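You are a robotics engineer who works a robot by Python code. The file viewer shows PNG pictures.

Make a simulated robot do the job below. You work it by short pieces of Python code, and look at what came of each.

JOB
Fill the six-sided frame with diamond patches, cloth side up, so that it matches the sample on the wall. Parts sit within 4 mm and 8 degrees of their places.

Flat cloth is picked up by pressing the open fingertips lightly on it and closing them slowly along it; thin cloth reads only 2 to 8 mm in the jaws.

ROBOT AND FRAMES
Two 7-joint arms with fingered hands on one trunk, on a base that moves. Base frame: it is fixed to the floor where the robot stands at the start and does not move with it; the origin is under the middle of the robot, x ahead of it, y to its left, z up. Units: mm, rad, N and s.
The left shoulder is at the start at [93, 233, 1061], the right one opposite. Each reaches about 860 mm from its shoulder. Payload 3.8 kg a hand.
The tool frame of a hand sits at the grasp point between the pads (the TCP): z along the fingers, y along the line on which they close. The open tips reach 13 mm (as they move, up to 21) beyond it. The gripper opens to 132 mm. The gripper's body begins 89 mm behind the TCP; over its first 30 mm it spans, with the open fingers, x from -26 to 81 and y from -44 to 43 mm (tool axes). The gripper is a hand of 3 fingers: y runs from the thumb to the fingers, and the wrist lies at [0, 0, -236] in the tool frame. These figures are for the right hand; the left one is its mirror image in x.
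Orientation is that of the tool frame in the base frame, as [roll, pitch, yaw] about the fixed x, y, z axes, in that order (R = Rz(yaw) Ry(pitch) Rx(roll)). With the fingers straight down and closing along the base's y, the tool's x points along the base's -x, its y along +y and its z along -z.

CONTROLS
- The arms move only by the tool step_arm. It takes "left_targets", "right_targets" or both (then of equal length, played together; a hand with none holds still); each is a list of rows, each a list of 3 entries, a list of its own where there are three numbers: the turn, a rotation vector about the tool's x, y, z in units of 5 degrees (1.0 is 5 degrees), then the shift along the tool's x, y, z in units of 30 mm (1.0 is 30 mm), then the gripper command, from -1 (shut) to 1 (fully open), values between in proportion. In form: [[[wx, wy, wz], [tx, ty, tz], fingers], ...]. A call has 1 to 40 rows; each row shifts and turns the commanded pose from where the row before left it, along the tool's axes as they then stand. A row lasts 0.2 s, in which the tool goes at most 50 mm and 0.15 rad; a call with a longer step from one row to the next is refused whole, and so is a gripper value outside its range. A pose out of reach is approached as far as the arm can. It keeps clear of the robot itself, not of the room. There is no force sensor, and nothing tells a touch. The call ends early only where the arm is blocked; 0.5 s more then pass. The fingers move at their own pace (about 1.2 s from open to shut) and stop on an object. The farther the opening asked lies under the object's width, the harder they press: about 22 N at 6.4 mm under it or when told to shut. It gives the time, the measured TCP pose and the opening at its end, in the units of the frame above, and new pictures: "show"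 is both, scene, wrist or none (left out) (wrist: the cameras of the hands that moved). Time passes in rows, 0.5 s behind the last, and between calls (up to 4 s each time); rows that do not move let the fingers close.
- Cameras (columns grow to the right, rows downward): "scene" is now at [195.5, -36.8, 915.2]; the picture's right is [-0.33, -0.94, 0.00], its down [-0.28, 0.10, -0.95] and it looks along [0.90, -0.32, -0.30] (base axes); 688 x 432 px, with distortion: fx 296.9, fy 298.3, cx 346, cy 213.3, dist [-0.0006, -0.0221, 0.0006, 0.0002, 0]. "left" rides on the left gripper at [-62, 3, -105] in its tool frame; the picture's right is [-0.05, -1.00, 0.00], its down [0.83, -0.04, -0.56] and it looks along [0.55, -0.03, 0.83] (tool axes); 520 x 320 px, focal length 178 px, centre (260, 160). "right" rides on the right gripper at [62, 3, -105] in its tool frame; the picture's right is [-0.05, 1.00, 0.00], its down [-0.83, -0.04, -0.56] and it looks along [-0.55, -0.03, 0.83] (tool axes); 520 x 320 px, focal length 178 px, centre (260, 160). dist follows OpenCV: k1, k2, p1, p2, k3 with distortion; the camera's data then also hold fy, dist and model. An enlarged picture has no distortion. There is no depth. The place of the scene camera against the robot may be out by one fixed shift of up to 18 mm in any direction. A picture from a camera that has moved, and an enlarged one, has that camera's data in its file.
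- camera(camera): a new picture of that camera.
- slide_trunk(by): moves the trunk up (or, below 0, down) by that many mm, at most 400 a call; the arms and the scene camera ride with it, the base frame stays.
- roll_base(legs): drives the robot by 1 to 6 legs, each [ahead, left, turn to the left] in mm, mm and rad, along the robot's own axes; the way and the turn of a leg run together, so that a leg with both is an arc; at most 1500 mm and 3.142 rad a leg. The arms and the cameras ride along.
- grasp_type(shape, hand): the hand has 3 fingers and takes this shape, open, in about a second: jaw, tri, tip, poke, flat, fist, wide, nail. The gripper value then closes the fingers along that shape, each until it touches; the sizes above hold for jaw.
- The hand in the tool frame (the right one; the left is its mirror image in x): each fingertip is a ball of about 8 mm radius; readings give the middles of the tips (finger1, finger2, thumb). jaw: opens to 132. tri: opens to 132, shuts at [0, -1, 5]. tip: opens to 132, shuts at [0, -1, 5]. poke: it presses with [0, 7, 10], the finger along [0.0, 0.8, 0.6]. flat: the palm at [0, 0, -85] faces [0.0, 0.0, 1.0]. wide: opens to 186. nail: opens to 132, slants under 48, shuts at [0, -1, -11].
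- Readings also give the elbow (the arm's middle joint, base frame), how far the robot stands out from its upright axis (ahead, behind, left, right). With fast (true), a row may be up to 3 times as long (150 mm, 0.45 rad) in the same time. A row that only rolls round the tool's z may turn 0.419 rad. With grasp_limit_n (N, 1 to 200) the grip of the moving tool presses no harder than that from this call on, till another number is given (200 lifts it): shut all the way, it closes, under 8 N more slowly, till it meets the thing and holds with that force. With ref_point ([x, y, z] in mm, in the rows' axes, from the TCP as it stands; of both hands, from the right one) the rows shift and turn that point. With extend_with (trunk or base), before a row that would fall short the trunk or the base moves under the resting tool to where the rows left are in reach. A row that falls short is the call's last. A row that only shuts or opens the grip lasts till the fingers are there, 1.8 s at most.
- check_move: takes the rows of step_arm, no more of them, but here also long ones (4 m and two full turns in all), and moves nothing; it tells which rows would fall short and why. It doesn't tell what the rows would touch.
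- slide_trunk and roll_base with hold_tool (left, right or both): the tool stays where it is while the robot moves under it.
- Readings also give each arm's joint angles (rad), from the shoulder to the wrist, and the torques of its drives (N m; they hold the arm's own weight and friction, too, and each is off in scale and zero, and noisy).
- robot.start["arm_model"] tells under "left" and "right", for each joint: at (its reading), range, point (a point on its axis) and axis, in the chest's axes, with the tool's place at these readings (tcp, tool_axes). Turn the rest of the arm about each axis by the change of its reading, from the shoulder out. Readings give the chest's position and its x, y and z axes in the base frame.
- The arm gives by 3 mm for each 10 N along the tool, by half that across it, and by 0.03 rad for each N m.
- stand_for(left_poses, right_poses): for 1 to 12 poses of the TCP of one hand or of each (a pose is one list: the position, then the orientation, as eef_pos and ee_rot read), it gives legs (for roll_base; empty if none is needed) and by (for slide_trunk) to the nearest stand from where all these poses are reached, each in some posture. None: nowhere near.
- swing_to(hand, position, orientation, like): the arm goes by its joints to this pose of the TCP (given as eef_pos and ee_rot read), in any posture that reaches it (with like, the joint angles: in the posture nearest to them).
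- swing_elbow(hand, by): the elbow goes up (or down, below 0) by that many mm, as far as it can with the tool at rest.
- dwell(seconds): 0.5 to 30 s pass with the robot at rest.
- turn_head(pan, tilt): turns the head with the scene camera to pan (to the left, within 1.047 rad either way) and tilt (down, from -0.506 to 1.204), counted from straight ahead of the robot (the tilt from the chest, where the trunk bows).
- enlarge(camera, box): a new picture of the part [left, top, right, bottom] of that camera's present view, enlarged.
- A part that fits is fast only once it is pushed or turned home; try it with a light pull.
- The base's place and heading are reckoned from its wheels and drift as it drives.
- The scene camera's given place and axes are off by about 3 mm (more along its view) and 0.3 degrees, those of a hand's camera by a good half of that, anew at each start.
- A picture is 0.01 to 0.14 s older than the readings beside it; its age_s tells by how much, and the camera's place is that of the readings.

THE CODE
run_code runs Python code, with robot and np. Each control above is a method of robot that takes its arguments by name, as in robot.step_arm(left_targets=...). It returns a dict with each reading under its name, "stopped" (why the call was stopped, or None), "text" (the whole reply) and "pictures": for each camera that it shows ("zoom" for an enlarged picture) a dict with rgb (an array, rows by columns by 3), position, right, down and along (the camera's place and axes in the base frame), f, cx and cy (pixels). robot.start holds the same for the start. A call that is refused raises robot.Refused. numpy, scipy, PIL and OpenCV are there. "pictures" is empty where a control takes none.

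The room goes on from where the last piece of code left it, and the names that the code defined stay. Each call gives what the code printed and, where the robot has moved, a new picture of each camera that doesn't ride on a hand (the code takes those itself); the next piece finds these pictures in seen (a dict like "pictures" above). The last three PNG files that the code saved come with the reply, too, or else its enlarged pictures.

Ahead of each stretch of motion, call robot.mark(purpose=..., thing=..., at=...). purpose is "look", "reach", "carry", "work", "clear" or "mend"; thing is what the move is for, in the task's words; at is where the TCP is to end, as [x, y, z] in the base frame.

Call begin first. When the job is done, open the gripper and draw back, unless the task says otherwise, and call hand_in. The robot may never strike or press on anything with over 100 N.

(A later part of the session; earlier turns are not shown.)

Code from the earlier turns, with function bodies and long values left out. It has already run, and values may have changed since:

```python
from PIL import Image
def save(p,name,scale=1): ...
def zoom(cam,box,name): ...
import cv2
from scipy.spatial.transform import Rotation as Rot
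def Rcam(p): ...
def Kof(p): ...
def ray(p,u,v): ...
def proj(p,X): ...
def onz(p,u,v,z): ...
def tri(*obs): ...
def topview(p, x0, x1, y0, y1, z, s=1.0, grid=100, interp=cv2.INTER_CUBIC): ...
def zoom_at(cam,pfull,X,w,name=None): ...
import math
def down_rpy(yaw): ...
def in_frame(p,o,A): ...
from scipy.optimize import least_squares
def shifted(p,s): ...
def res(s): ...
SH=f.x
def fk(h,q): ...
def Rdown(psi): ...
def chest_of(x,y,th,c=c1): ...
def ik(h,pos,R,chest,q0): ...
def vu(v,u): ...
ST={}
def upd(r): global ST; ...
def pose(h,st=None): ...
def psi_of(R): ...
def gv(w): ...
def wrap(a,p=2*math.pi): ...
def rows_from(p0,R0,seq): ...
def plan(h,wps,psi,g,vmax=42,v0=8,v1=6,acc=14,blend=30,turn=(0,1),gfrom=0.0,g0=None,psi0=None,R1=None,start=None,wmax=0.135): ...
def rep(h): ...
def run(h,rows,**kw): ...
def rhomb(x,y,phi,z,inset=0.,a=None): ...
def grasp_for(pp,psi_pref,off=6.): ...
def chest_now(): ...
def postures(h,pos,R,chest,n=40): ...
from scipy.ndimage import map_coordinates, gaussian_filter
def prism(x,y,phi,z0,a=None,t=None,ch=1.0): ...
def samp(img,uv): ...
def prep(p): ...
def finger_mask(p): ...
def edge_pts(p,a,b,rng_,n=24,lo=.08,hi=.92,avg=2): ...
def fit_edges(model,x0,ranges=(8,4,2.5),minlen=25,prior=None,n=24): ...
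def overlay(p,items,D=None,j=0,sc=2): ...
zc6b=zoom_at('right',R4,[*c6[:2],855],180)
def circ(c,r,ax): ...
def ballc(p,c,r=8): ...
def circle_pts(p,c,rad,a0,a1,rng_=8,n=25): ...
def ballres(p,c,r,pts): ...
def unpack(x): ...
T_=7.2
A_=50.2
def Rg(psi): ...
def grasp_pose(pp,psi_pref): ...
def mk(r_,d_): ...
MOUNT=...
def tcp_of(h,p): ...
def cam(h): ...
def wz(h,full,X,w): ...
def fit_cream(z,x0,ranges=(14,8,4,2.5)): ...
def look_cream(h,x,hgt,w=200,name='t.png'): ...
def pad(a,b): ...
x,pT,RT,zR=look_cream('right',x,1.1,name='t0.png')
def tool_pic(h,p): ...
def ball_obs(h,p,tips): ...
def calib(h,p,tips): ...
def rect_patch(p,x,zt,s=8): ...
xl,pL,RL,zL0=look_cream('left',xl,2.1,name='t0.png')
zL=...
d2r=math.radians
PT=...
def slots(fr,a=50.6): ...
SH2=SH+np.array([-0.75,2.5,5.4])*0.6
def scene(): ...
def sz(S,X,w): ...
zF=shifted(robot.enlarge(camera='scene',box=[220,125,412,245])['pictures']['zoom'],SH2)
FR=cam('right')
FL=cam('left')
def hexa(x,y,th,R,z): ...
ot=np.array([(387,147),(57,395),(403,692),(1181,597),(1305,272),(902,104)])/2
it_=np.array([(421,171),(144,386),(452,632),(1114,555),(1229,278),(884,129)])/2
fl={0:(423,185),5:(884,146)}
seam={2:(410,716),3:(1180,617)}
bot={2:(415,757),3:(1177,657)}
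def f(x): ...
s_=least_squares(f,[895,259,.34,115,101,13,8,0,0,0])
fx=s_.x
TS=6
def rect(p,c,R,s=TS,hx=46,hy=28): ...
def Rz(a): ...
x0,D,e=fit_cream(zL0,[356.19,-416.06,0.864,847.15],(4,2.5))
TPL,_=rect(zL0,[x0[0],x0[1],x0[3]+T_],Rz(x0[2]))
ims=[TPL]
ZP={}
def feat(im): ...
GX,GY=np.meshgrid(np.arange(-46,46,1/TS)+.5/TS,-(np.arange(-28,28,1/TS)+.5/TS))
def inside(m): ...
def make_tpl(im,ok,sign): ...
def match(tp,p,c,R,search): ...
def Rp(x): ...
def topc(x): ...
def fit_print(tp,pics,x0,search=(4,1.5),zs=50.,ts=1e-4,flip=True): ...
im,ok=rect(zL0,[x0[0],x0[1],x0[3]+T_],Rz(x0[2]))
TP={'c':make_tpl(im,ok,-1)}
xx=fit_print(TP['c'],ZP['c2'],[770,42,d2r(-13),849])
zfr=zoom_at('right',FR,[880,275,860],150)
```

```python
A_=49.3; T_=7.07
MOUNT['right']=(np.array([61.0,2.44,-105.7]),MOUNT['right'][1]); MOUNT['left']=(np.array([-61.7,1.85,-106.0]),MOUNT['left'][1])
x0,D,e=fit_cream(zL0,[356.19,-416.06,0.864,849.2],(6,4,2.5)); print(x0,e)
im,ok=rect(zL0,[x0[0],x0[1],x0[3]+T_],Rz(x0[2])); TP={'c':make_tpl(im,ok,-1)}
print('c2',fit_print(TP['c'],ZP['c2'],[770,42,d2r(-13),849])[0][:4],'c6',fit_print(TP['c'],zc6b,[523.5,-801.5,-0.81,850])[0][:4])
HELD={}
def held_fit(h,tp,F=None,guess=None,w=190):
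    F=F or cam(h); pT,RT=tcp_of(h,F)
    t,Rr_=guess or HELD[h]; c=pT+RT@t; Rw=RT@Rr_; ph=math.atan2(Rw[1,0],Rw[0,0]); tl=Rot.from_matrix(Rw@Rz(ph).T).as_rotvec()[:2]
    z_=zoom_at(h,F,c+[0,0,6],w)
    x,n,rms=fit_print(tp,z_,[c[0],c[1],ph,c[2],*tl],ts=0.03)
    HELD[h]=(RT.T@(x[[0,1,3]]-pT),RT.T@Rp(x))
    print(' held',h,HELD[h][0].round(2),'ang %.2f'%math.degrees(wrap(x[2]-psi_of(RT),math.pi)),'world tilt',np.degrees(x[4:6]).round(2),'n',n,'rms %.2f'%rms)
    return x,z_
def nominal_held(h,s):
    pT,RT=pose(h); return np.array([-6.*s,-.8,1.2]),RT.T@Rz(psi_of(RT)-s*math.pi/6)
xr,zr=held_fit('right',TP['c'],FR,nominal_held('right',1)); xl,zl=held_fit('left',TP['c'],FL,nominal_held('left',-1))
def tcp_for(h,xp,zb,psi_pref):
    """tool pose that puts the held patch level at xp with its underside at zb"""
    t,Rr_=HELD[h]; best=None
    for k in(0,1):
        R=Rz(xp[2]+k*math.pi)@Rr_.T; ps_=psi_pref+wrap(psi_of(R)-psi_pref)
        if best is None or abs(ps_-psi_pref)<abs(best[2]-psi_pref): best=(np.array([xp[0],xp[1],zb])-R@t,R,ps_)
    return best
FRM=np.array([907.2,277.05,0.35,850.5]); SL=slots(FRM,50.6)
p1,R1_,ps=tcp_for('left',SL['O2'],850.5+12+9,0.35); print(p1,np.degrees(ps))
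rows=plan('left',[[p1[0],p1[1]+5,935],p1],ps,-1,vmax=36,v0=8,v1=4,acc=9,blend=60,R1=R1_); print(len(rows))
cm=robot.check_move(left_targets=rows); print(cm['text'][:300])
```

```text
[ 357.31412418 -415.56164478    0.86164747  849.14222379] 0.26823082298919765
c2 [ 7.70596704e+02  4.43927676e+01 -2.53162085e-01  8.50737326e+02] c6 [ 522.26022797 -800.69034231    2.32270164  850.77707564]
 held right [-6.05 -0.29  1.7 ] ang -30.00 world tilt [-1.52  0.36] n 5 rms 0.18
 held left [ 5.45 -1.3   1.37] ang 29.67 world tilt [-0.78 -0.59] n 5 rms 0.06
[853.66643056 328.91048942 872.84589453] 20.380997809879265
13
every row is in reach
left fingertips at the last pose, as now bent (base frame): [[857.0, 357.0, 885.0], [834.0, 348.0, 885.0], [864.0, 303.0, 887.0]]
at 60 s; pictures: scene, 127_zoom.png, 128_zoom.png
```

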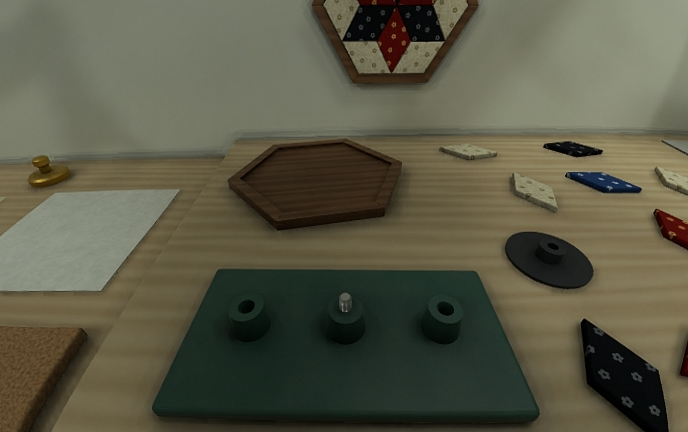

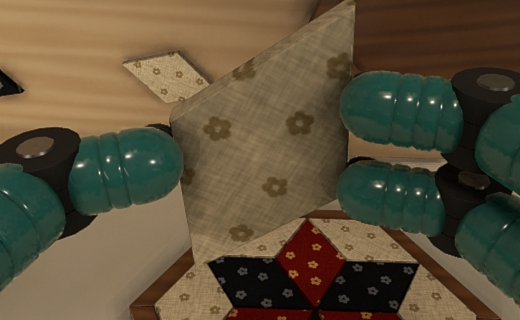

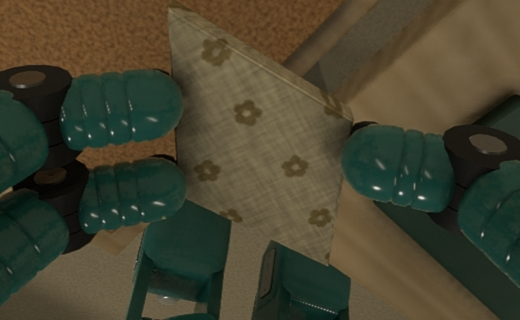

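```python
robot.mark(purpose='carry',thing='cream diamond patch to the near-left corner of the frame',at=[853.7,328.9,862])
run('left',rows)
F=cam('left'); save(F,'left.png',2)
xl,zl=held_fit('left',TP['c'],F)
def tiles(h,boxes=((0,0,260,160),(260,0,520,160),(0,130,260,290),(260,130,520,290),(130,40,390,200))):
    return [robot.enlarge(camera=h,box=list(b))['pictures']['zoom'] for b in boxes]
TL=tiles('left')
def fr_items(fr,Ro=117,Ri=102): return [(hexa(*fr[:3],Ro,fr[3]+12),(0,255,0)),(hexa(*fr[:3],Ri,fr[3]+12),(0,255,0))]
Image.fromarray(np.vstack([np.hstack([overlay(TL[0],[]),overlay(TL[1],[])]),np.hstack([overlay(TL[2],[]),overlay(TL[3],[])])])).save('t.png')
Image.fromarray(overlay(F,fr_items(FRM))).save('left.png')
```

```text
left t 63.0 [857.2 328.6 874.9] psi 20.60 tilt [-0.61 -0.11] w 35.3 tips [[-11.4, 24.3, -10.5], [12.5, 25.0, -10.5], [0.7, -28.3, -11.4]] q [1.642, 0.171, -1.454, 1.011, -1.552, 1.367, -0.065] elbow [707.0, 584.1, 1167.6] chest [353.3, 418.8, 1184.0]
 held left [ 5.42 -1.3   1.5 ] ang 29.67 world tilt [-0.13  0.06] n 6 rms 0.21
at 63 s; pictures: scene, left.png
```

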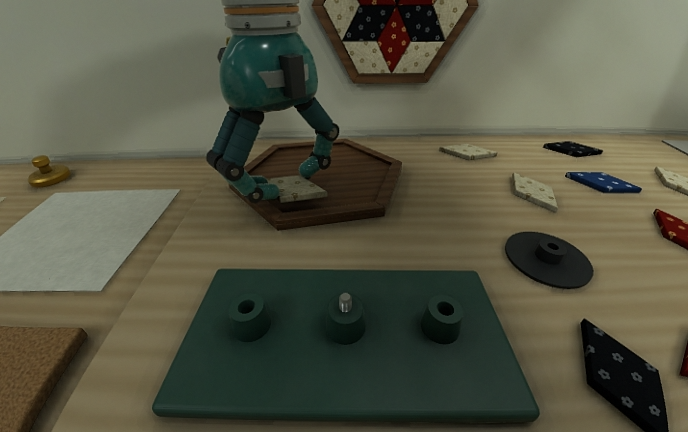

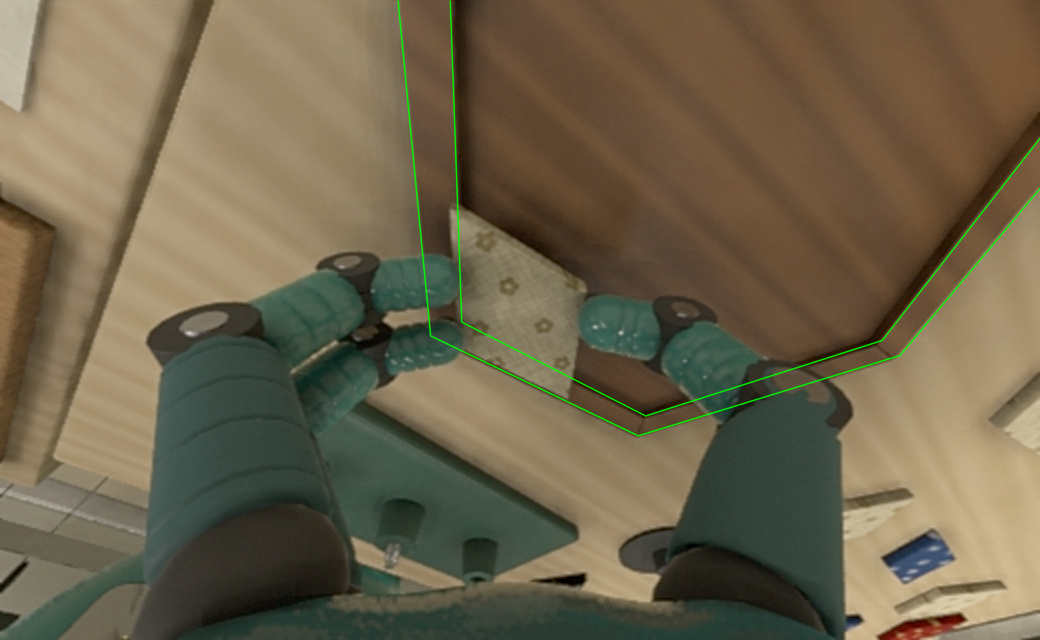

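```python
def hand_mask(h,p,tips=None):
    """fingers, knuckles and the held patch"""
    q=tool_pic(h,p); H,W=p['rgb'].shape[:2]; m=finger_mask(p).astype(np.uint8).copy()
    sx=1 if h=='right' else -1
    for pts in ([(12,26,-11),(12,47,-15),(12,62,-45),(12,25,-95)],[(-12,26,-11),(-12,47,-15),(-12,62,-45),(-12,25,-95)],[(0,-28,-11),(0,-48,-19),(0,-56,-47),(0,-25,-95)]):
        pts=np.array(pts,float); op=(ST[h+'_grip_width']-35)/2
        pts[:3,1]+=np.sign(pts[:3,1])*op
        for a,b,r0,r1 in zip(pts[:-1],pts[1:],(9.5,13.5,16),(13.5,16,17)):
            for t in np.linspace(0,1,7):
                c=a+(b-a)*t; uv=proj(q,ballc(q,c,r0+(r1-r0)*t))
                if (uv>-9e3).all(): cv2.fillConvexPoly(m,cv2.convexHull(np.clip(uv,-3000,3000).astype(np.int32)),1)
    return m
def poly_mask(m,p,V,grow=4):
    uv=proj(p,V)
    if (uv<-9e3).any(): return
    hh=cv2.convexHull(np.clip(uv,-5000,5000).astype(np.int32)); cv2.fillConvexPoly(m,hh,1); cv2.polylines(m,[hh],True,1,2*grow)
def prism6(x):
    V=prism(0,0,0,0); return V@Rp(np.r_[x[:4],0,0] if len(x)<6 else x).T+[x[0],x[1],x[3]]
def line_obs(p,mask,A,B,out,rg,kind,step=2.5):
    """edge points along the 3D segment A-B; out = 3D outward direction. kind +1: brighter outward, 0: dark line"""
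    img=prep(p); lum=p.setdefault('_l',img.mean(2)); H,W=lum.shape; n=max(2,int(np.linalg.norm(B-A)/step))
    X=A+(B-A)*np.linspace(0,1,n)[:,None]; c=proj(p,X); d=proj(p,X+(B-A)/np.linalg.norm(B-A)*.5)-c; o3=proj(p,X+out*.5)-c; res=[]
    off=np.arange(-rg-1.5,rg+1.51,.5)
    for k in range(n):
        if not(rg+3<c[k,0]<W-rg-3 and rg+3<c[k,1]<H-rg-3) or mask[int(c[k,1]),int(c[k,0])]: continue
        t=d[k]/np.linalg.norm(d[k]); nn=np.array([-t[1],t[0]]); nn*=np.sign(nn@o3[k])
        g=c[k]+off[:,None,None]*nn+np.arange(-3,4)[None,:,None]*t
        pr=map_coordinates(lum,[g[...,1]-.5,g[...,0]-.5],order=1,mode='nearest').mean(1)
        gr=(pr[2:]-pr[:-2])*kind if kind else np.r_[0,0,(pr[6:]+pr[:-6]-2*pr[3:-3])/2,0,0]; o=off[1:-1]
        i=int(np.argmax(gr[2:-2]))+2
        if gr[i]<gr[i-1] or gr[i]<gr[i+1] or gr[i]<0.025: continue
        den=gr[i-1]-2*gr[i]+gr[i+1]; dx=0.5*(gr[i-1]-gr[i+1])/den if den<0 else 0
        res.append((*(c[k]+nn*(o[i]+.5*dx)),gr[i]))
    return np.array(res).reshape(-1,3)
FD=dict(Ro=117.0,Ri=101.8,H=12.0,Fl=7.8)
def fr_segs(p,fr,d,kinds):
    Rw=Rot.from_rotvec([fr[4],fr[5],0]).as_matrix()@Rz(fr[2]); o=np.array([fr[0],fr[1],fr[3]]); cp=Rw.T@(p['position']-o); S_=[]
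    def hx(R,z): return hexa(0,0,0,R,z)@Rw.T+o
    for k in range(6):
        k2=(k+1)%6; n=np.array([math.cos((k+.5)*math.pi/3),math.sin((k+.5)*math.pi/3),0]); nw=Rw@n
        def seg(V): return V[k]+(V[k2]-V[k])*.04,V[k]+(V[k2]-V[k])*.96
        if 'out' in kinds: S_.append(('out',k,*seg(hx(d['Ro'],0.3 if cp@n>d['Ro']*.866 else d['H']-.3)),nw,1))
        if 'in' in kinds and cp@n<d['Ri']*.866-10: S_.append(('in',k,*seg(hx(d['Ri'],d['H']-.3)),nw,1))
        if 'mit' in kinds: S_.append(('mit',k,hx(d['Ri']+2,d['H']-.1)[k],hx(d['Ro']-2,d['H']-.1)[k],Rw@np.array([-math.sin(k*math.pi/3),math.cos(k*math.pi/3),0]),0))
    return S_
def fit_frame(pics,masks,fr0,ranges=(10,5,3),kinds=('out','in','mit'),free=(),zs=1.5,ts=0.003):
    x=np.r_[fr0[:4],0,0,[FD[k] for k in free]]; z0=x[3]
    def dd(x): return {**FD,**dict(zip(free,x[6:]))}
    for rg in ranges:
        O=[]
        for j,(p,m) in enumerate(zip(pics,masks)):
            for i,(nm,k,A,B,o,kind) in enumerate(fr_segs(p,x,dd(x),kinds)):
                if nm=='mit' and rg>6: continue
                e=line_obs(p,m,A,B,o,rg,kind,step=2.5 if nm!='mit' else 1.2)
                if len(e)>=3: O.append((j,nm,k,e,np.array([ray(p,*q[:2]) for q in e])))
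        def parts(x):
            SG={j:{(s[0],s[1]):s for s in fr_segs(pics[j],x,dd(x),kinds)} for j in set(o[0] for o in O)}; out=[]
            for j,nm,k,e,rays in O:
                s=SG[j].get((nm,k))
                if s is None: out.append(np.zeros(len(e))); continue
                c=pics[j]['position']; n=np.cross(s[2]-c,s[3]-c); n/=np.linalg.norm(n); n*=np.sign(n@s[4])
                out.append(rays@n*pics[j]['f'])
            return out
        def f(x): return np.concatenate([r_/0.6*np.sqrt(np.clip(o[3][:,2]/0.1,0.1,1)) for r_,o in zip(parts(x),O)]+[[3*(x[3]-z0)/zs],3*x[4:6]/ts])
        s=least_squares(f,x,loss='soft_l1',x_scale=[1,1,.01,1,.01,.01]+[1]*len(free)); x=s.x
    info={}
    for r_,o in zip(parts(x),O): info.setdefault((o[1],o[2]),[]).extend(r_)
    return x,O,{k:(len(v),round(float(np.median(v)),2)) for k,v in sorted(info.items())}
MK=[hand_mask('left',p) for p in TL]
for m,p in zip(MK,TL): poly_mask(m,p,prism6(xl))
fr,O,info=fit_frame(TL,MK,FRM,ranges=(14,7,4,3),free=('Ri',)); print(fr.round(4),info)
def show_tiles(TL,MK,O,items,name,sc=1.4,idx=((0,1),(2,3))):
    def one(j):
        im=overlay(TL[j],items,[(o[0],0,0,o[3]) for o in O],j); mm=cv2.resize(MK[j],None,fx=2,fy=2,interpolation=cv2.INTER_NEAREST)
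        cs,_=cv2.findContours(mm,cv2.RETR_LIST,cv2.CHAIN_APPROX_NONE); cv2.drawContours(im,cs,-1,(90,90,255),1); return cv2.resize(im,None,fx=sc/2,fy=sc/2,interpolation=cv2.INTER_AREA)
    Image.fromarray(np.vstack([np.hstack([one(j) for j in r_]) for r_ in idx])).save(name)
show_tiles(TL,MK,O,[],'t.png')
```

```text
[ 9.048286e+02  2.760955e+02  3.462000e-01  8.500051e+02 -2.100000e-03
  0.000000e+00  1.020725e+02] {('in', 1): (29, 0.12), ('in', 2): (21, 0.23), ('in', 3): (13, 0.42), ('in', 4): (37, -0.01), ('mit', 3): (9, 0.25), ('mit', 4): (8, -0.26), ('out', 1): (43, 0.12), ('out', 2): (53, -0.18), ('out', 3): (13, 0.05), ('out', 4): (35, 0.02)}
at 63 s; pictures: t.png
```

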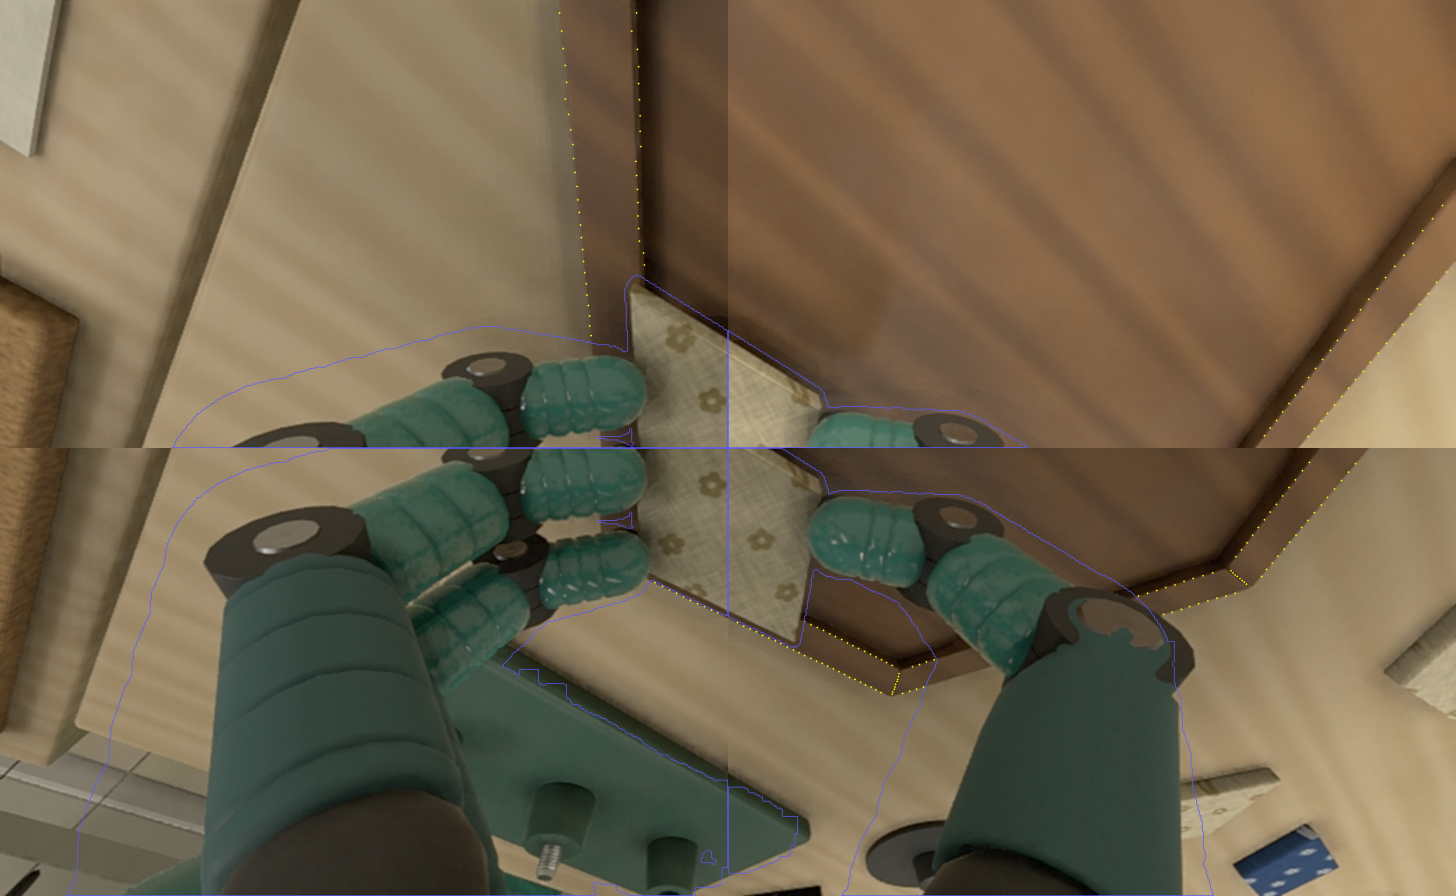

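```python
FD['Ri']=102.05; AL=50.75
def to_frame(x,fr):
    d=Rz(-fr[2])[:2,:2]@(np.array(x[:2])-fr[:2]); return np.array([d[0],d[1],x[2]-fr[2]])
def from_frame(x,fr):
    d=Rz(fr[2])[:2,:2]@np.array(x[:2])+fr[:2]; return np.array([d[0],d[1],x[2]+fr[2]])
SLF=slots([0,0,0],AL); MAP={}
def fr_z(fr,xy): return fr[3]+(fr[4]*(xy[1]-fr[1])-fr[5]*(xy[0]-fr[0]) if len(fr)>4 else 0)
def survey(h,tp,slot,holding=True,name=None,goal=None,ranges=(12,6,3)):
    global FRM
    F=cam(h); pT,RT=tcp_of(h,F); TL=tiles(h); MK=[hand_mask(h,p) for p in TL]; xh=None
    if holding: xh,zh=held_fit(h,tp,F)
    for m,p in zip(MK,TL):
        if holding: poly_mask(m,p,prism6(xh))
        for n,(xm,tpm) in MAP.items(): poly_mask(m,p,prism6(np.r_[from_frame(xm,FRM),FRM[3]+FD['Fl']]),grow=5)
    fr,O,info=fit_frame(TL,MK,FRM,ranges=ranges); FRM=fr[:4].copy()
    print(' frame',fr[:2].round(2),'th %.2f z %.2f'%(math.degrees(fr[2]),fr[3]),'tilt',np.degrees(fr[4:6]).round(2),' '.join('%s%d:%d/%.1f'%(k[0],k[1],*v) for k,v in info.items()))
    if holding:
        g=from_frame(SLF[slot] if goal is None else goal,fr)
        print(' error xy',(xh[:2]-g[:2]).round(2),'ang %.2f'%math.degrees(wrap(xh[2]-g[2],math.pi)),'over floor %.2f'%(xh[3]-fr_z(fr,g)-FD['Fl']))
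    if name: show_tiles(TL,MK,O,[],name)
    return dict(F=F,pT=pT,RT=RT,fr=fr,xh=xh,TL=TL,MK=MK,O=O)
def lower(h,sv,slot,over,goal=None,n=None,first=0.25):
    g=from_frame(SLF[slot] if goal is None else goal,sv['fr']); pT,RT=sv['pT'],sv['RT']
    p1,R1_,ps=tcp_for(h,g,fr_z(sv['fr'],g)+FD['Fl']+over,psi_of(RT)); d=p1-pT
    n=n or int(np.clip(np.ceil(abs(d[2])/3.5)+1,2,6)); seq=[]; rv=Rot.from_matrix(RT.T@R1_).as_rotvec()
    zf=np.cumsum([first if n>2 else .4]+[1]*(n-2)+[.7]); zf/=zf[-1]
    for i in range(n):
        a=min(1,(i+1)/(1 if n<=3 else 2)); seq.append((pT+[a*d[0],a*d[1],zf[i]*d[2]],RT@Rot.from_rotvec(rv*a).as_matrix(),-1))
    print(' move',d.round(2),np.degrees(rv).round(2)); return run(h,rows_from(pT,RT,seq))
def rep(h):
    p,R=pose(h); print(h,'t',ST['time_s'],p,'psi %.1f'%math.degrees(psi_of(R)),'w',ST[h+'_grip_width'],'q',np.round(ST[h+'_joint angles'],2).tolist(),'tq',np.round(ST[h+'_joint torques'],1).tolist()[:4])
FRM=fr[:4].copy()
sv=survey('left',TP['c'],'O2')
lower('left',sv,'O2',5.0)
sv=survey('left',TP['c'],'O2')
S=scene(); Image.fromarray(overlay(sz(S,[850,326,865],110),[])).save('z1.png')
```

```text
held left [ 5.41 -1.3   1.48] ang 29.68 world tilt [-0.13  0.02] n 6 rms 0.21
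 frame [904.75 276.12] th 19.88 z 849.92 tilt [-0.19 -0.  ] in1:29/0.1 in2:21/0.2 in3:13/0.4 in4:37/0.0 mit3:9/0.2 mit4:9/-0.3 out1:43/0.1 out2:53/-0.2 out3:13/0.0 out4:35/0.0
 error xy [3.33 1.49] ang 0.35 over floor 16.31
 move [ -3.31  -1.52 -11.31] [-0.11 -0.05  0.35]
left t 64.2 [851.5 326.6 864.9] psi 20.1 w 35.3 q [1.63, 0.16, -1.47, 1.01, -1.57, 1.36, -0.06] tq [15.9, 4.8, 5.8, 0.7]
 held left [ 5.53 -1.29  1.31] ang 29.67 world tilt [0.06 0.65] n 6 rms 0.22
 frame [906.49 275.51] th 20.17 z 848.91 tilt [-0.36 -0.09] in1:25/0.1 in2:17/0.2 in3:11/0.4 in4:28/0.1 mit3:9/0.1 mit4:9/-0.2 out1:39/-0.0 out2:49/-0.1 out3:11/-0.1 out4:25/-0.1
 error xy [-0.54  0.9 ] ang -0.35 over floor 6.11
at 64 s; pictures: scene, z1.png
```

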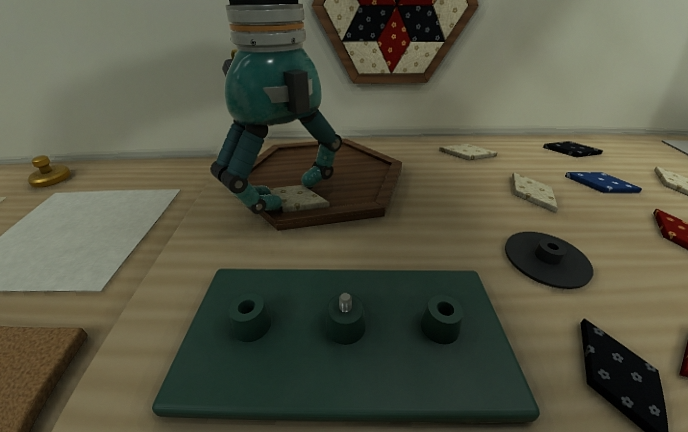

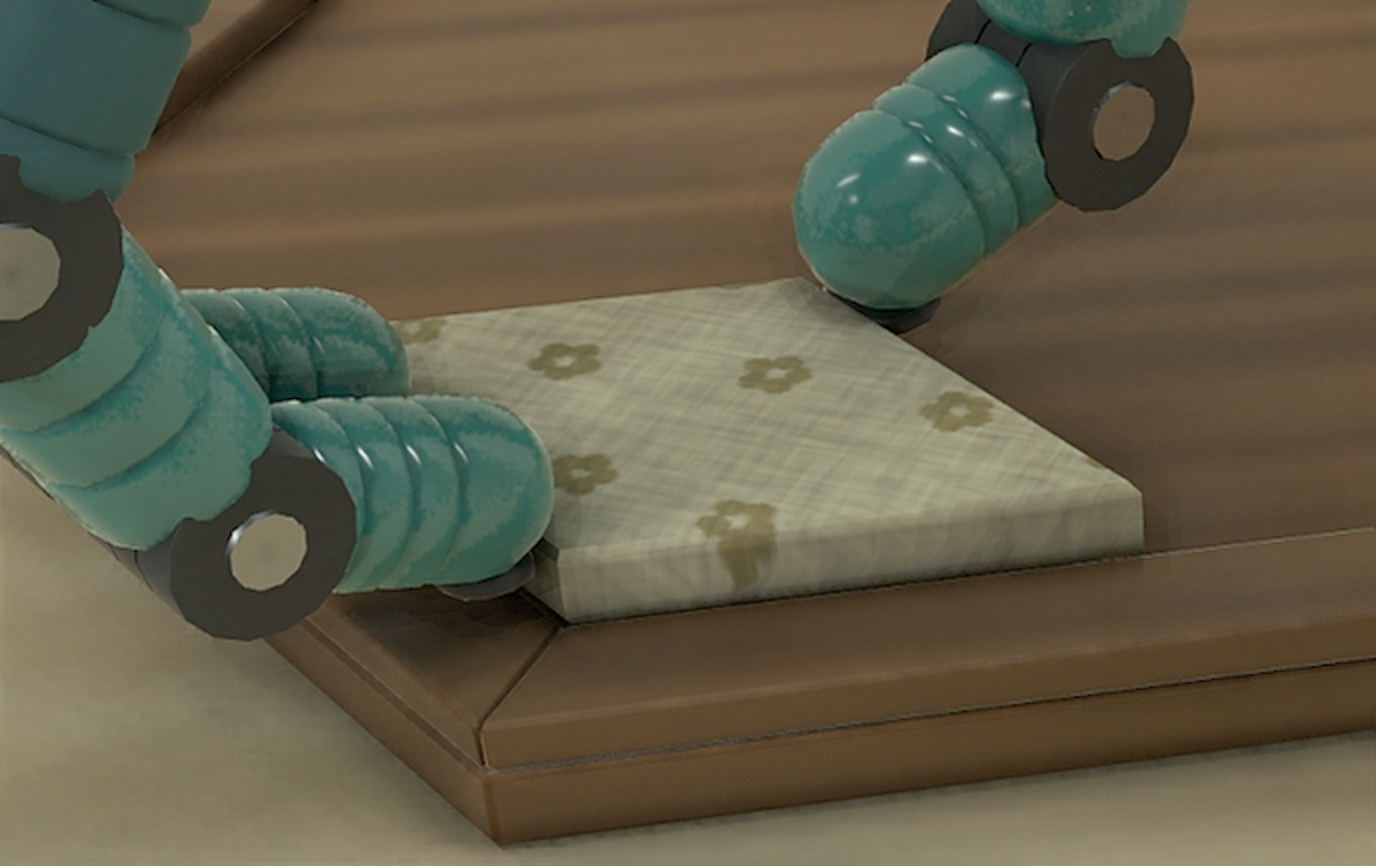

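```python
T_=8.0; FD['Fl']=8.0; FD['H']=12.0; HG=3.0
for h in HELD: HELD[h]=(HELD[h][0]+[0,0,0.93],HELD[h][1])
sv=survey('left',TP['c'],'O2')
lower('left',sv,'O2',1.9,n=2)
sv=survey('left',TP['c'],'O2')
S=scene(); Image.fromarray(overlay(sz(S,[850,326,865],110),[])).save('z1.png')
```

```text
held left [ 5.54 -1.28  2.24] ang 29.67 world tilt [0.06 0.66] n 6 rms 0.23
 frame [906.48 275.51] th 20.18 z 848.88 tilt [-0.37 -0.09] in1:24/0.1 in2:17/0.2 in3:11/0.4 in4:28/0.1 mit3:9/0.1 mit4:9/-0.2 out1:40/0.0 out2:49/-0.1 out3:11/-0.1 out4:25/-0.0
 error xy [-0.53  0.91] ang -0.36 over floor 5.01
 move [ 0.48 -0.88 -3.06] [ 0.28 -0.6  -0.36]
left t 64.8 [850.8 327.7 862.6] psi 20.5 w 35.2 q [1.63, 0.16, -1.47, 1.02, -1.57, 1.35, -0.04] tq [15.7, 3.0, 6.1, 0.4]
 held left [ 5.93 -1.85  1.67] ang 29.48 world tilt [0.8  6.62] n 6 rms 0.21
 frame [906.61 274.92] th 20.09 z 848.70 tilt [-0.37 -0.08] in1:28/0.1 in2:17/0.2 in3:10/0.4 in4:27/0.1 mit3:9/0.2 mit4:9/-0.3 out1:38/0.0 out2:47/-0.1 out3:11/-0.1 out4:24/-0.0
 error xy [-0.84  0.06] ang -0.11 over floor 2.78
at 65 s; pictures: scene, z1.png
```

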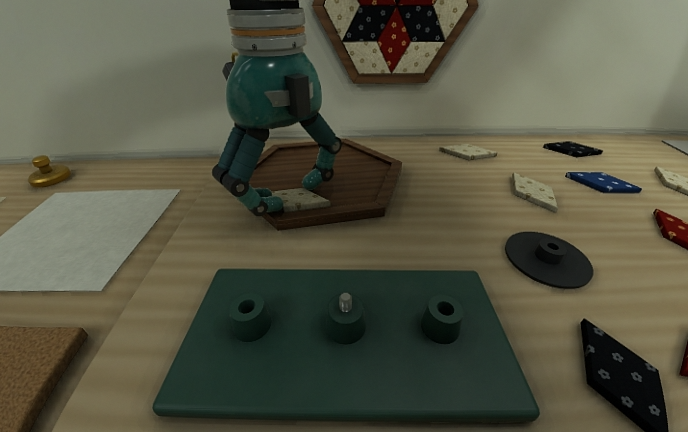

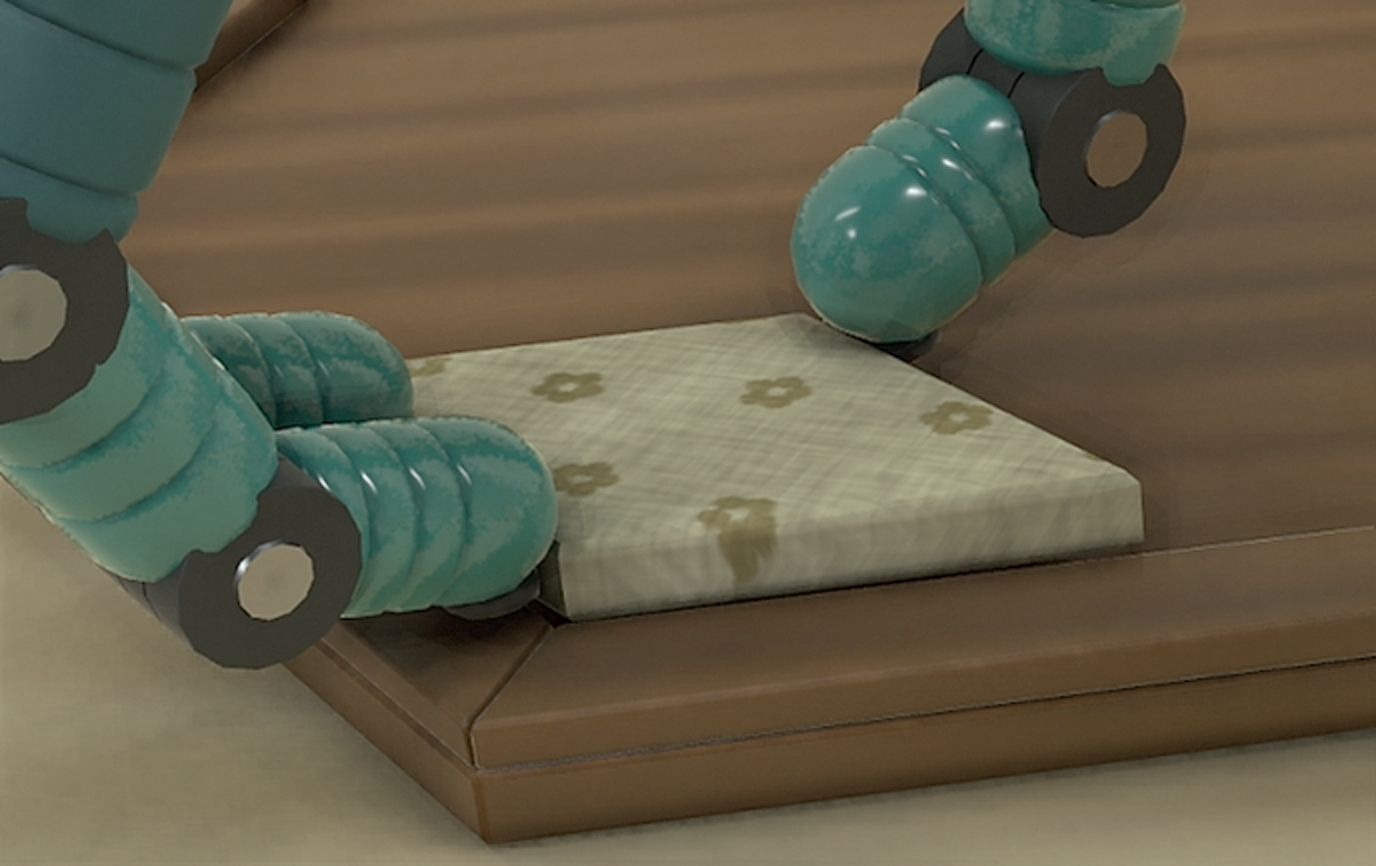

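```python
def turned(p,sh,rv):
    q=dict(p); Rm=Rot.from_rotvec(rv).as_matrix(); q['position']=p['position']+sh
    for k in('right','down','along'): q[k]=Rm@p[k]
    return q
def scene_tiles():
    bx=[(222,130,337,202),(297,130,412,202),(222,165,337,237),(297,165,412,237)]
    return [shifted(robot.enlarge(camera='scene',box=list(b))['pictures']['zoom'],SH2) for b in bx]
def joint(h,sv,tp,xh,TS_,others=(),free=('Ro','Ri','H'),sc0=np.zeros(6),verbose=True):
    zh=zoom_at(h,sv['F'],xh[[0,1,3]]+[0,0,6],190)
    MS=[]
    for p in TS_:
        m=cv2.dilate(finger_mask(p).astype(np.uint8),np.ones((25,25),np.uint8)); poly_mask(m,p,prism6(xh),grow=14)
        for xo in others: poly_mask(m,p,prism6(xo),grow=14)
        MS.append(m)
    frs,Os,info=fit_frame(TS_,MS,sv['fr'],ranges=(16,8,4,3),zs=3,ts=.006); 
    if verbose: print('scene frame',frs.round(3),info)
    zs_=sz(S,xh[[0,1,3]]+[0,0,6]+np.r_[frs[:2]-sv['fr'][:2],frs[3]-sv['fr'][3]],115)
    xs0=xh.copy(); xs0[[0,1,3]]+=frs[[0,1,3]]-sv['fr'][[0,1,3]]
    xs,n,rms=fit_print(tp,zs_,xs0,zs=.3,ts=.003,flip=False)
    Ms=match(tp,zs_,topc(xs),Rp(xs),1.5); Mw=match(tp,zh,topc(xh),Rp(xh),1.5)
    def unp(x): return x[:6],x[6:12],x[12:18],{**FD,**dict(zip(free,x[18:]))}
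    def edge_res(pics,O,fr,d,tr=None):
        out=[]; PP={j:(turned(pics[j],*tr) if tr else pics[j]) for j in set(o[0] for o in O)}; SG={j:{(s[0],s[1]):s for s in fr_segs(p,fr,d,('out','in','mit'))} for j,p in PP.items()}
        Rm=Rot.from_rotvec(tr[1]).as_matrix() if tr else np.eye(3)
        for j,nm,k,e,rays in O:
            s=SG[j].get((nm,k)); c=PP[j]['position']
            if s is None: out.append(np.zeros(len(e))); continue
            n=np.cross(s[2]-c,s[3]-c); n/=np.linalg.norm(n); n*=np.sign(n@s[4]); out.append((rays@Rm.T)@n*pics[j]['f'])
        return out
    def f(x):
        fr,xp,sc,d=unp(x); q=turned(zs_,sc[:3],sc[3:])
        o=[np.concatenate(edge_res(sv['TL'],sv['O'],fr,d))/0.8,np.concatenate(edge_res(TS_,Os,fr,d,(sc[:3],sc[3:])))/1.0]
        o+=[(proj(zh,topc(xp)+Rp(xp)[:,:2]@a)[0]-b)/0.15 for a,b,s in Mw]+[(proj(q,topc(xp)+Rp(xp)[:,:2]@a)[0]-b)/0.3 for a,b,s in Ms]
        o+=[sc[:3]/5,sc[3:]/0.008,fr[4:6]/0.005]; return np.concatenate(o)
    s=least_squares(f,np.r_[sv['fr'][:6],xh,sc0,[FD[k] for k in free]],loss='soft_l1',x_scale=[1,1,.01,1,.01,.01]*2+[1,1,1,.003,.003,.003]+[1]*len(free))
    fr,xp,sc,d=unp(s.x); sd=np.sqrt(np.diag(np.linalg.inv(s.jac.T@s.jac)))
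    if verbose:
        print('dims',{k:round(v,2) for k,v in d.items()},sd[18:].round(2),'scene corr',sc[:3].round(2),np.degrees(sc[3:]).round(2),'n',len(Mw),len(Ms)); print('fr',fr.round(3),'xp',xp.round(3))
    return fr,xp,sc,d,turned(zs_,sc[:3],sc[3:])
TS_=scene_tiles()
fr,xp,sc,d,q=joint('left',sv,TP['c'],sv['xh'],TS_)
Rw=Rot.from_rotvec([fr[4],fr[5],0]).as_matrix()@Rz(fr[2]); o_=fr[[0,1,3]]
V=(prism6(xp)[:4]-o_)@Rw; nn=np.array([[math.cos((k+.5)*math.pi/3),math.sin((k+.5)*math.pi/3)] for k in range(6)])
print('underside corners in frame',V.round(2),'reach',(V[:,:2]@nn.T).max(0).round(2),'apothem',d['Ri']*.866)
W=lambda V:V@Rw.T+o_
Image.fromarray(overlay(q,[(W(hexa(0,0,0,d['Ri'],d['H']-.3)),(0,255,0)),(W(hexa(0,0,0,d['Ro'],d['H']-.3)),(0,255,0)),(W(hexa(0,0,0,d['Ro'],0)),(0,255,0)),(prism6(xp)[:4],(255,0,0)),(prism6(xp)[4:8],(255,0,255))])).save('t.png')
```

```text
scene frame [ 9.09021e+02  2.77571e+02  3.62000e-01  8.49245e+02 -1.40000e-02
 -8.00000e-03] {('in', 0): (17, 0.38), ('in', 4): (37, 0.67), ('in', 5): (29, -1.08), ('mit', 3): (9, 0.78), ('out', 0): (7, -1.57), ('out', 1): (14, 0.21), ('out', 2): (49, 0.39), ('out', 3): (73, -0.22), ('out', 4): (43, -0.14), ('out', 5): (30, 0.22)}
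dims {'Ro': np.float64(115.55), 'Ri': np.float64(100.82), 'H': np.float64(12.72), 'Fl': 8.0} [0.32 0.31 0.16] scene corr [ 2.27 -0.82 -0.24] [ 0.18  0.19 -0.42] n 6 4
fr [ 9.06358e+02  2.75827e+02  3.52000e-01  8.49052e+02 -9.00000e-03
 -2.00000e-03] xp [8.47494e+02 3.23890e+02 8.72000e-01 8.59301e+02 1.70000e-02 1.15000e-01]
underside corners in frame [[ -1.74  86.62   8.45]
 [-50.79  86.63  13.45]
 [-75.6   44.03  13.21]
 [-26.55  44.02   8.21]] reach [ 41.8   86.63  87.48  43.46 -44.02 -44.82] apothem 87.31274331184711
at 65 s; pictures: t.png
```

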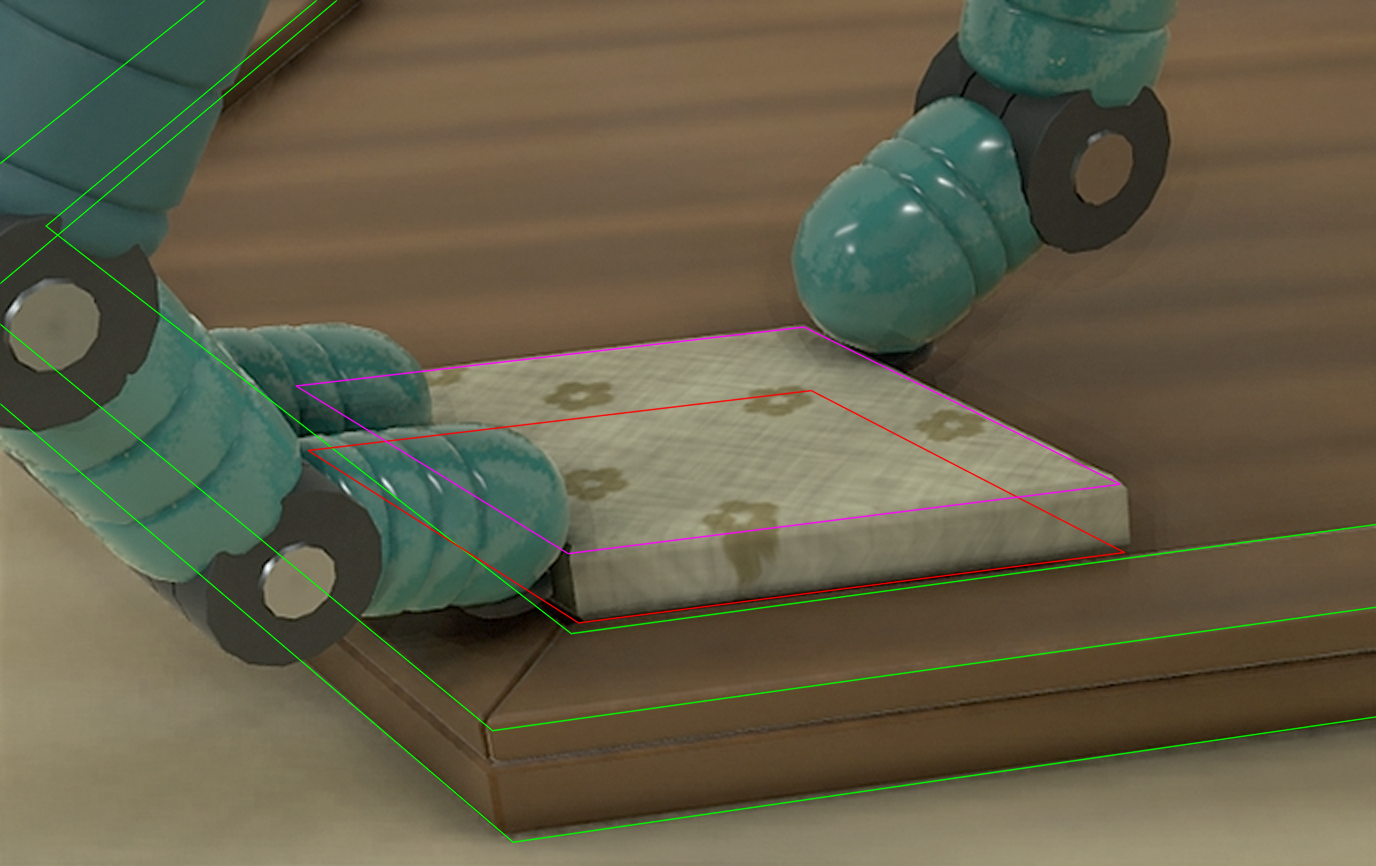

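```python
def warp_to(src,dst):
    H,W=dst['rgb'].shape[:2]; u,v=np.meshgrid(np.arange(W)+.5,np.arange(H)+.5)
    d=np.stack([(u-dst['cx'])/dst['f'],(v-dst['cy'])/dst['f'],np.ones_like(u)],-1)@Rcam(dst)@Rcam(src).T
    m1=(d[...,0]/d[...,2]*src['f']+src['cx']-.5).astype(np.float32); m2=(d[...,1]/d[...,2]*src['f']+src['cy']-.5).astype(np.float32)
    return cv2.remap(src['rgb'],m1,m2,cv2.INTER_CUBIC),(m1>0)&(m1<src['rgb'].shape[1]-1)&(m2>0)&(m2<src['rgb'].shape[0]-1)
def rel_shift(a,b):
    w,ok=warp_to(a,b); ys,xs=np.where(ok); sl=(slice(ys.min()+2,ys.max()-2),slice(xs.min()+2,xs.max()-2))
    g1,g2=feat(w)[sl],feat(b['rgb'])[sl]; g1=g1-cv2.GaussianBlur(g1,(0,0),5); g2=g2-cv2.GaussianBlur(g2,(0,0),5)
    M=np.eye(2,3,dtype=np.float32); cc,M=cv2.findTransformECC(g1,g2,M,cv2.MOTION_AFFINE,(3,100,1e-6),None,1)
    c=np.array([g1.shape[1]/2,g1.shape[0]/2,1]); return (M@c-c[:2]).round(2),M[:,:2].round(4).tolist(),round(cc,2)
zq=sz(S,[850,326,865],115)
for p in TS_+[zq]: print(p['position'].round(2),p['along'].round(4),p['f'],p['cx'],p['cy'])
for i,j in((0,1),(0,2),(2,3),(1,3)): print(i,j,rel_shift(TS_[i],TS_[j]))
print('q',rel_shift(TS_[2],zq))
TS2=scene_tiles()
for i in range(4): print(rel_shift(TS_[i],TS2[i]))
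for i,j in((0,2),(0,4),(1,4),(3,4)): print('wrist',i,j,rel_shift(sv['TL'][i],sv['TL'][j]))
xh=sv['xh']; V=prism6(xh)
za=zoom_at('left',sv['F'],(V[4]+V[6])/2+(V[4]-V[6])*.22,87); zb=zoom_at('left',sv['F'],(V[4]+V[6])/2-(V[4]-V[6])*.22,87)
Image.fromarray(np.vstack([overlay(z_,[(V[4:8],(255,0,255)),(V[:4],(255,0,0))],sc=2) for z_ in(za,zb)])).save('t.png')
```

```text
[ 564.35  377.84 1046.21] [ 0.7539 -0.3061 -0.5813] 1771.0 741.3 498.1
[ 564.35  377.84 1046.21] [ 0.7539 -0.3061 -0.5813] 1775.5 293.2 498.2
[ 564.35  377.84 1046.21] [ 0.7539 -0.3061 -0.5813] 1772.5 741.4 289.8
[ 564.35  377.84 1046.21] [ 0.7539 -0.3061 -0.5813] 1775.5 293.2 289.7
[ 564.35  377.84 1046.21] [ 0.7539 -0.3061 -0.5813] 1767.9 656.8 310.3
0 1 (array([-0.15, -0.08]), [[1.0011999607086182, -0.0], [-0.00019999999494757503, 0.9998000264167786]], 0.98)
0 2 (array([-0.3 , -0.14]), [[0.9991999864578247, 0.0], [0.0, 0.9993000030517578]], 0.98)
2 3 (array([0.31, 0.05]), [[1.0016000270843506, -0.0006000000284984708], [-0.00019999999494757503, 1.0008000135421753]], 0.99)
1 3 (array([ 0.09, -0.14]), [[1.0003000497817993, -0.0003000000142492354], [-0.0003000000142492354, 1.0002000331878662]], 0.98)
q (array([0.52, 0.01]), [[1.0011999607086182, -9.999999747378752e-05], [9.999999747378752e-05, 1.000499963760376]], 0.98)
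(array([ 0.02, -0.07]), [[1.000100016593933, 9.999999747378752e-05], [9.999999747378752e-05, 1.000100016593933]], 1.0)
(array([ 0.06, -0.03]), [[1.000100016593933, 0.0], [9.999999747378752e-05, 1.000100016593933]], 1.0)
(array([ 0.03, -0.05]), [[1.000100016593933, 9.999999747378752e-05], [9.999999747378752e-05, 1.000100016593933]], 1.0)
(array([ 0.06, -0.02]), [[1.000100016593933, -9.999999747378752e-05], [9.999999747378752e-05, 1.000100016593933]], 1.0)
wrist 0 2 (array([-0.01,  0.04]), [[1.000100016593933, -0.0017999999690800905], [-0.0005000000237487257, 0.996399998664856]], 0.98)
wrist 0 4 (array([-0.02,  0.03]), [[1.000599980354309, 0.0007999999797903001], [0.0, 0.9997000098228455]], 0.98)
wrist 1 4 (array([-0.04, -0.2 ]), [[1.000499963760376, -0.0003000000142492354], [0.0005000000237487257, 1.0019999742507935]], 0.98)
wrist 3 4 (array([-0.08,  0.03]), [[1.000599980354309, 0.00139999995008111], [0.00039999998989515007, 0.9997000098228455]], 0.96)
at 65 s; pictures: t.png
```

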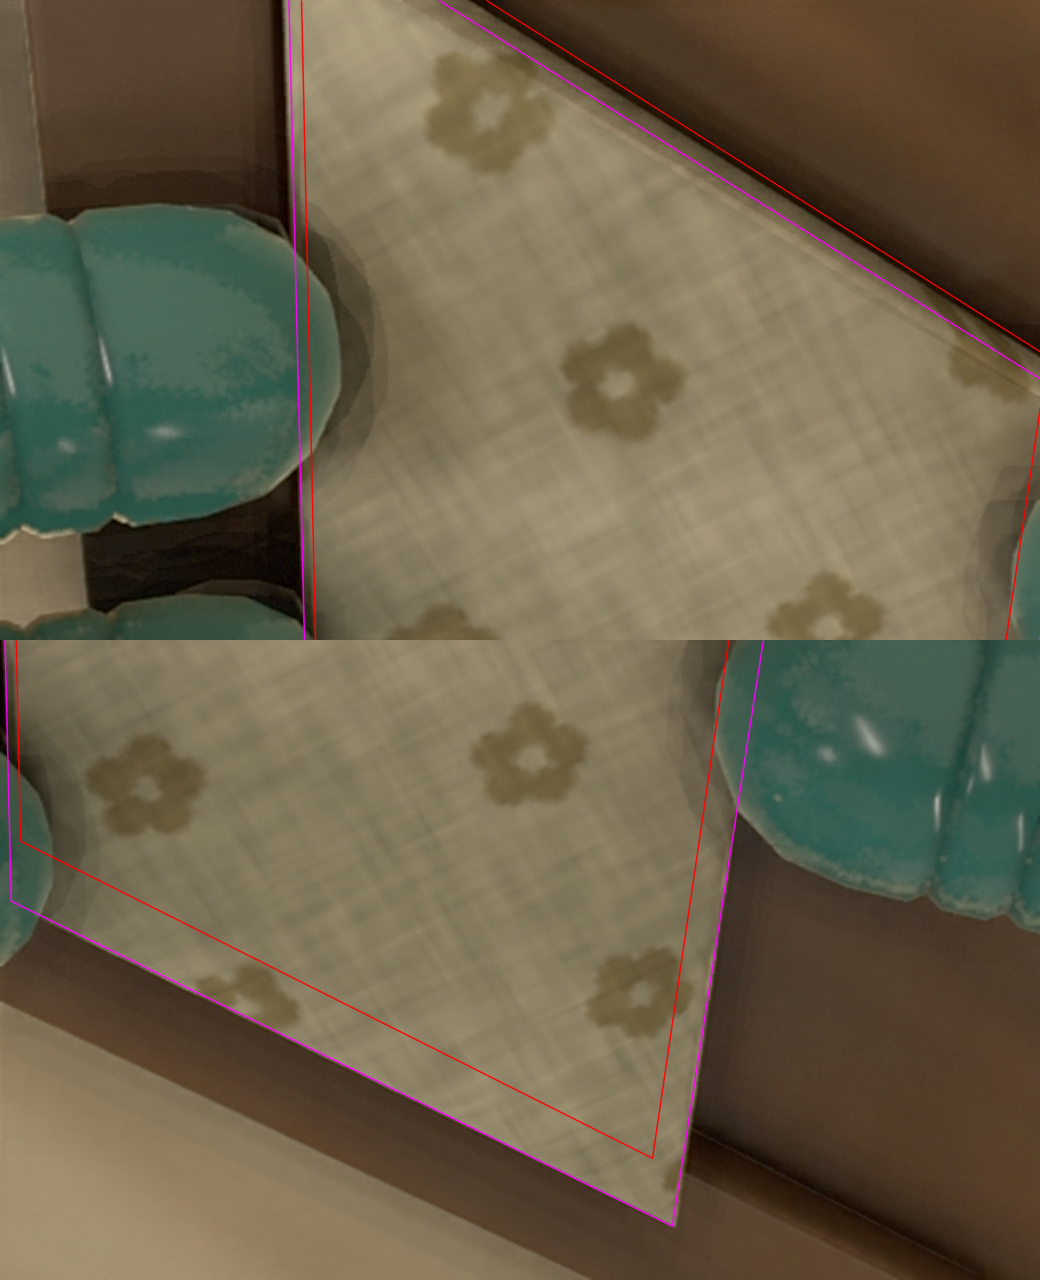

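```python
def nudge(h,d,g=-1,n=1):
    pT,RT=pose(h); return run(h,[[[0,0,0],(RT.T@np.array(d,float)/30/n).tolist(),g]]*n)
robot.mark(purpose='mend',thing='cream diamond patch in the near-left corner',at=[852,327.5,862.5])
nudge('left',[1.28,-0.3,0])
sv=survey('left',TP['c'],'O2')
S=scene(); Image.fromarray(overlay(sz(S,[850,326,865],115),[])).save('z1.png')
# frame shape from the hand-free scene picture
FD0=dict(FD)
frs,Os,info=fit_frame([zF],[np.zeros(zF['rgb'].shape[:2],np.uint8)],[907.2,277.05,.35,850],ranges=(5,3,2),free=('Ri','H'),zs=30,ts=.02); print(frs.round(3),info)
Image.fromarray(overlay(zF,[],[(0,0,0,o[3]) for o in Os])).save('t.png')
```

```text
left t 65.5 [852.  326.2 860.5] psi 20.5 w 34.9 q [1.62, 0.16, -1.47, 1.01, -1.57, 1.34, -0.05] tq [17.2, 5.1, 6.2, 0.4]
 held left [ 5.5  -1.86  2.27] ang 29.36 world tilt [0.47 0.82] n 6 rms 0.21
 frame [905.2  275.06] th 20.08 z 848.49 tilt [-0.31 -0.06] in1:21/0.1 in2:17/0.2 in3:10/0.4 in4:26/0.0 mit3:7/0.2 mit4:9/-0.3 out1:37/0.0 out2:48/-0.1 out3:11/-0.1 out4:24/-0.0
 error xy [ 0.15 -0.15] ang -0.23 over floor 0.52
[ 9.08096e+02  2.77006e+02  3.47000e-01  8.48605e+02 -4.00000e-03
  0.00000e+00  1.02203e+02  1.36540e+01] {('in', 0): (37, 0.3), ('in', 4): (37, 0.06), ('in', 5): (37, -0.79), ('mit', 0): (8, 0.03), ('mit', 1): (8, 0.2), ('mit', 2): (8, 0.95), ('mit', 3): (8, 0.22), ('mit', 4): (8, -0.34), ('mit', 5): (8, -0.23), ('out', 0): (43, 0.11), ('out', 1): (43, -0.04), ('out', 2): (43, 0.06), ('out', 3): (43, -1.74), ('out', 4): (43, 0.13), ('out', 5): (43, 0.09)}
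at 65 s; pictures: scene, z1.png, t.png
```

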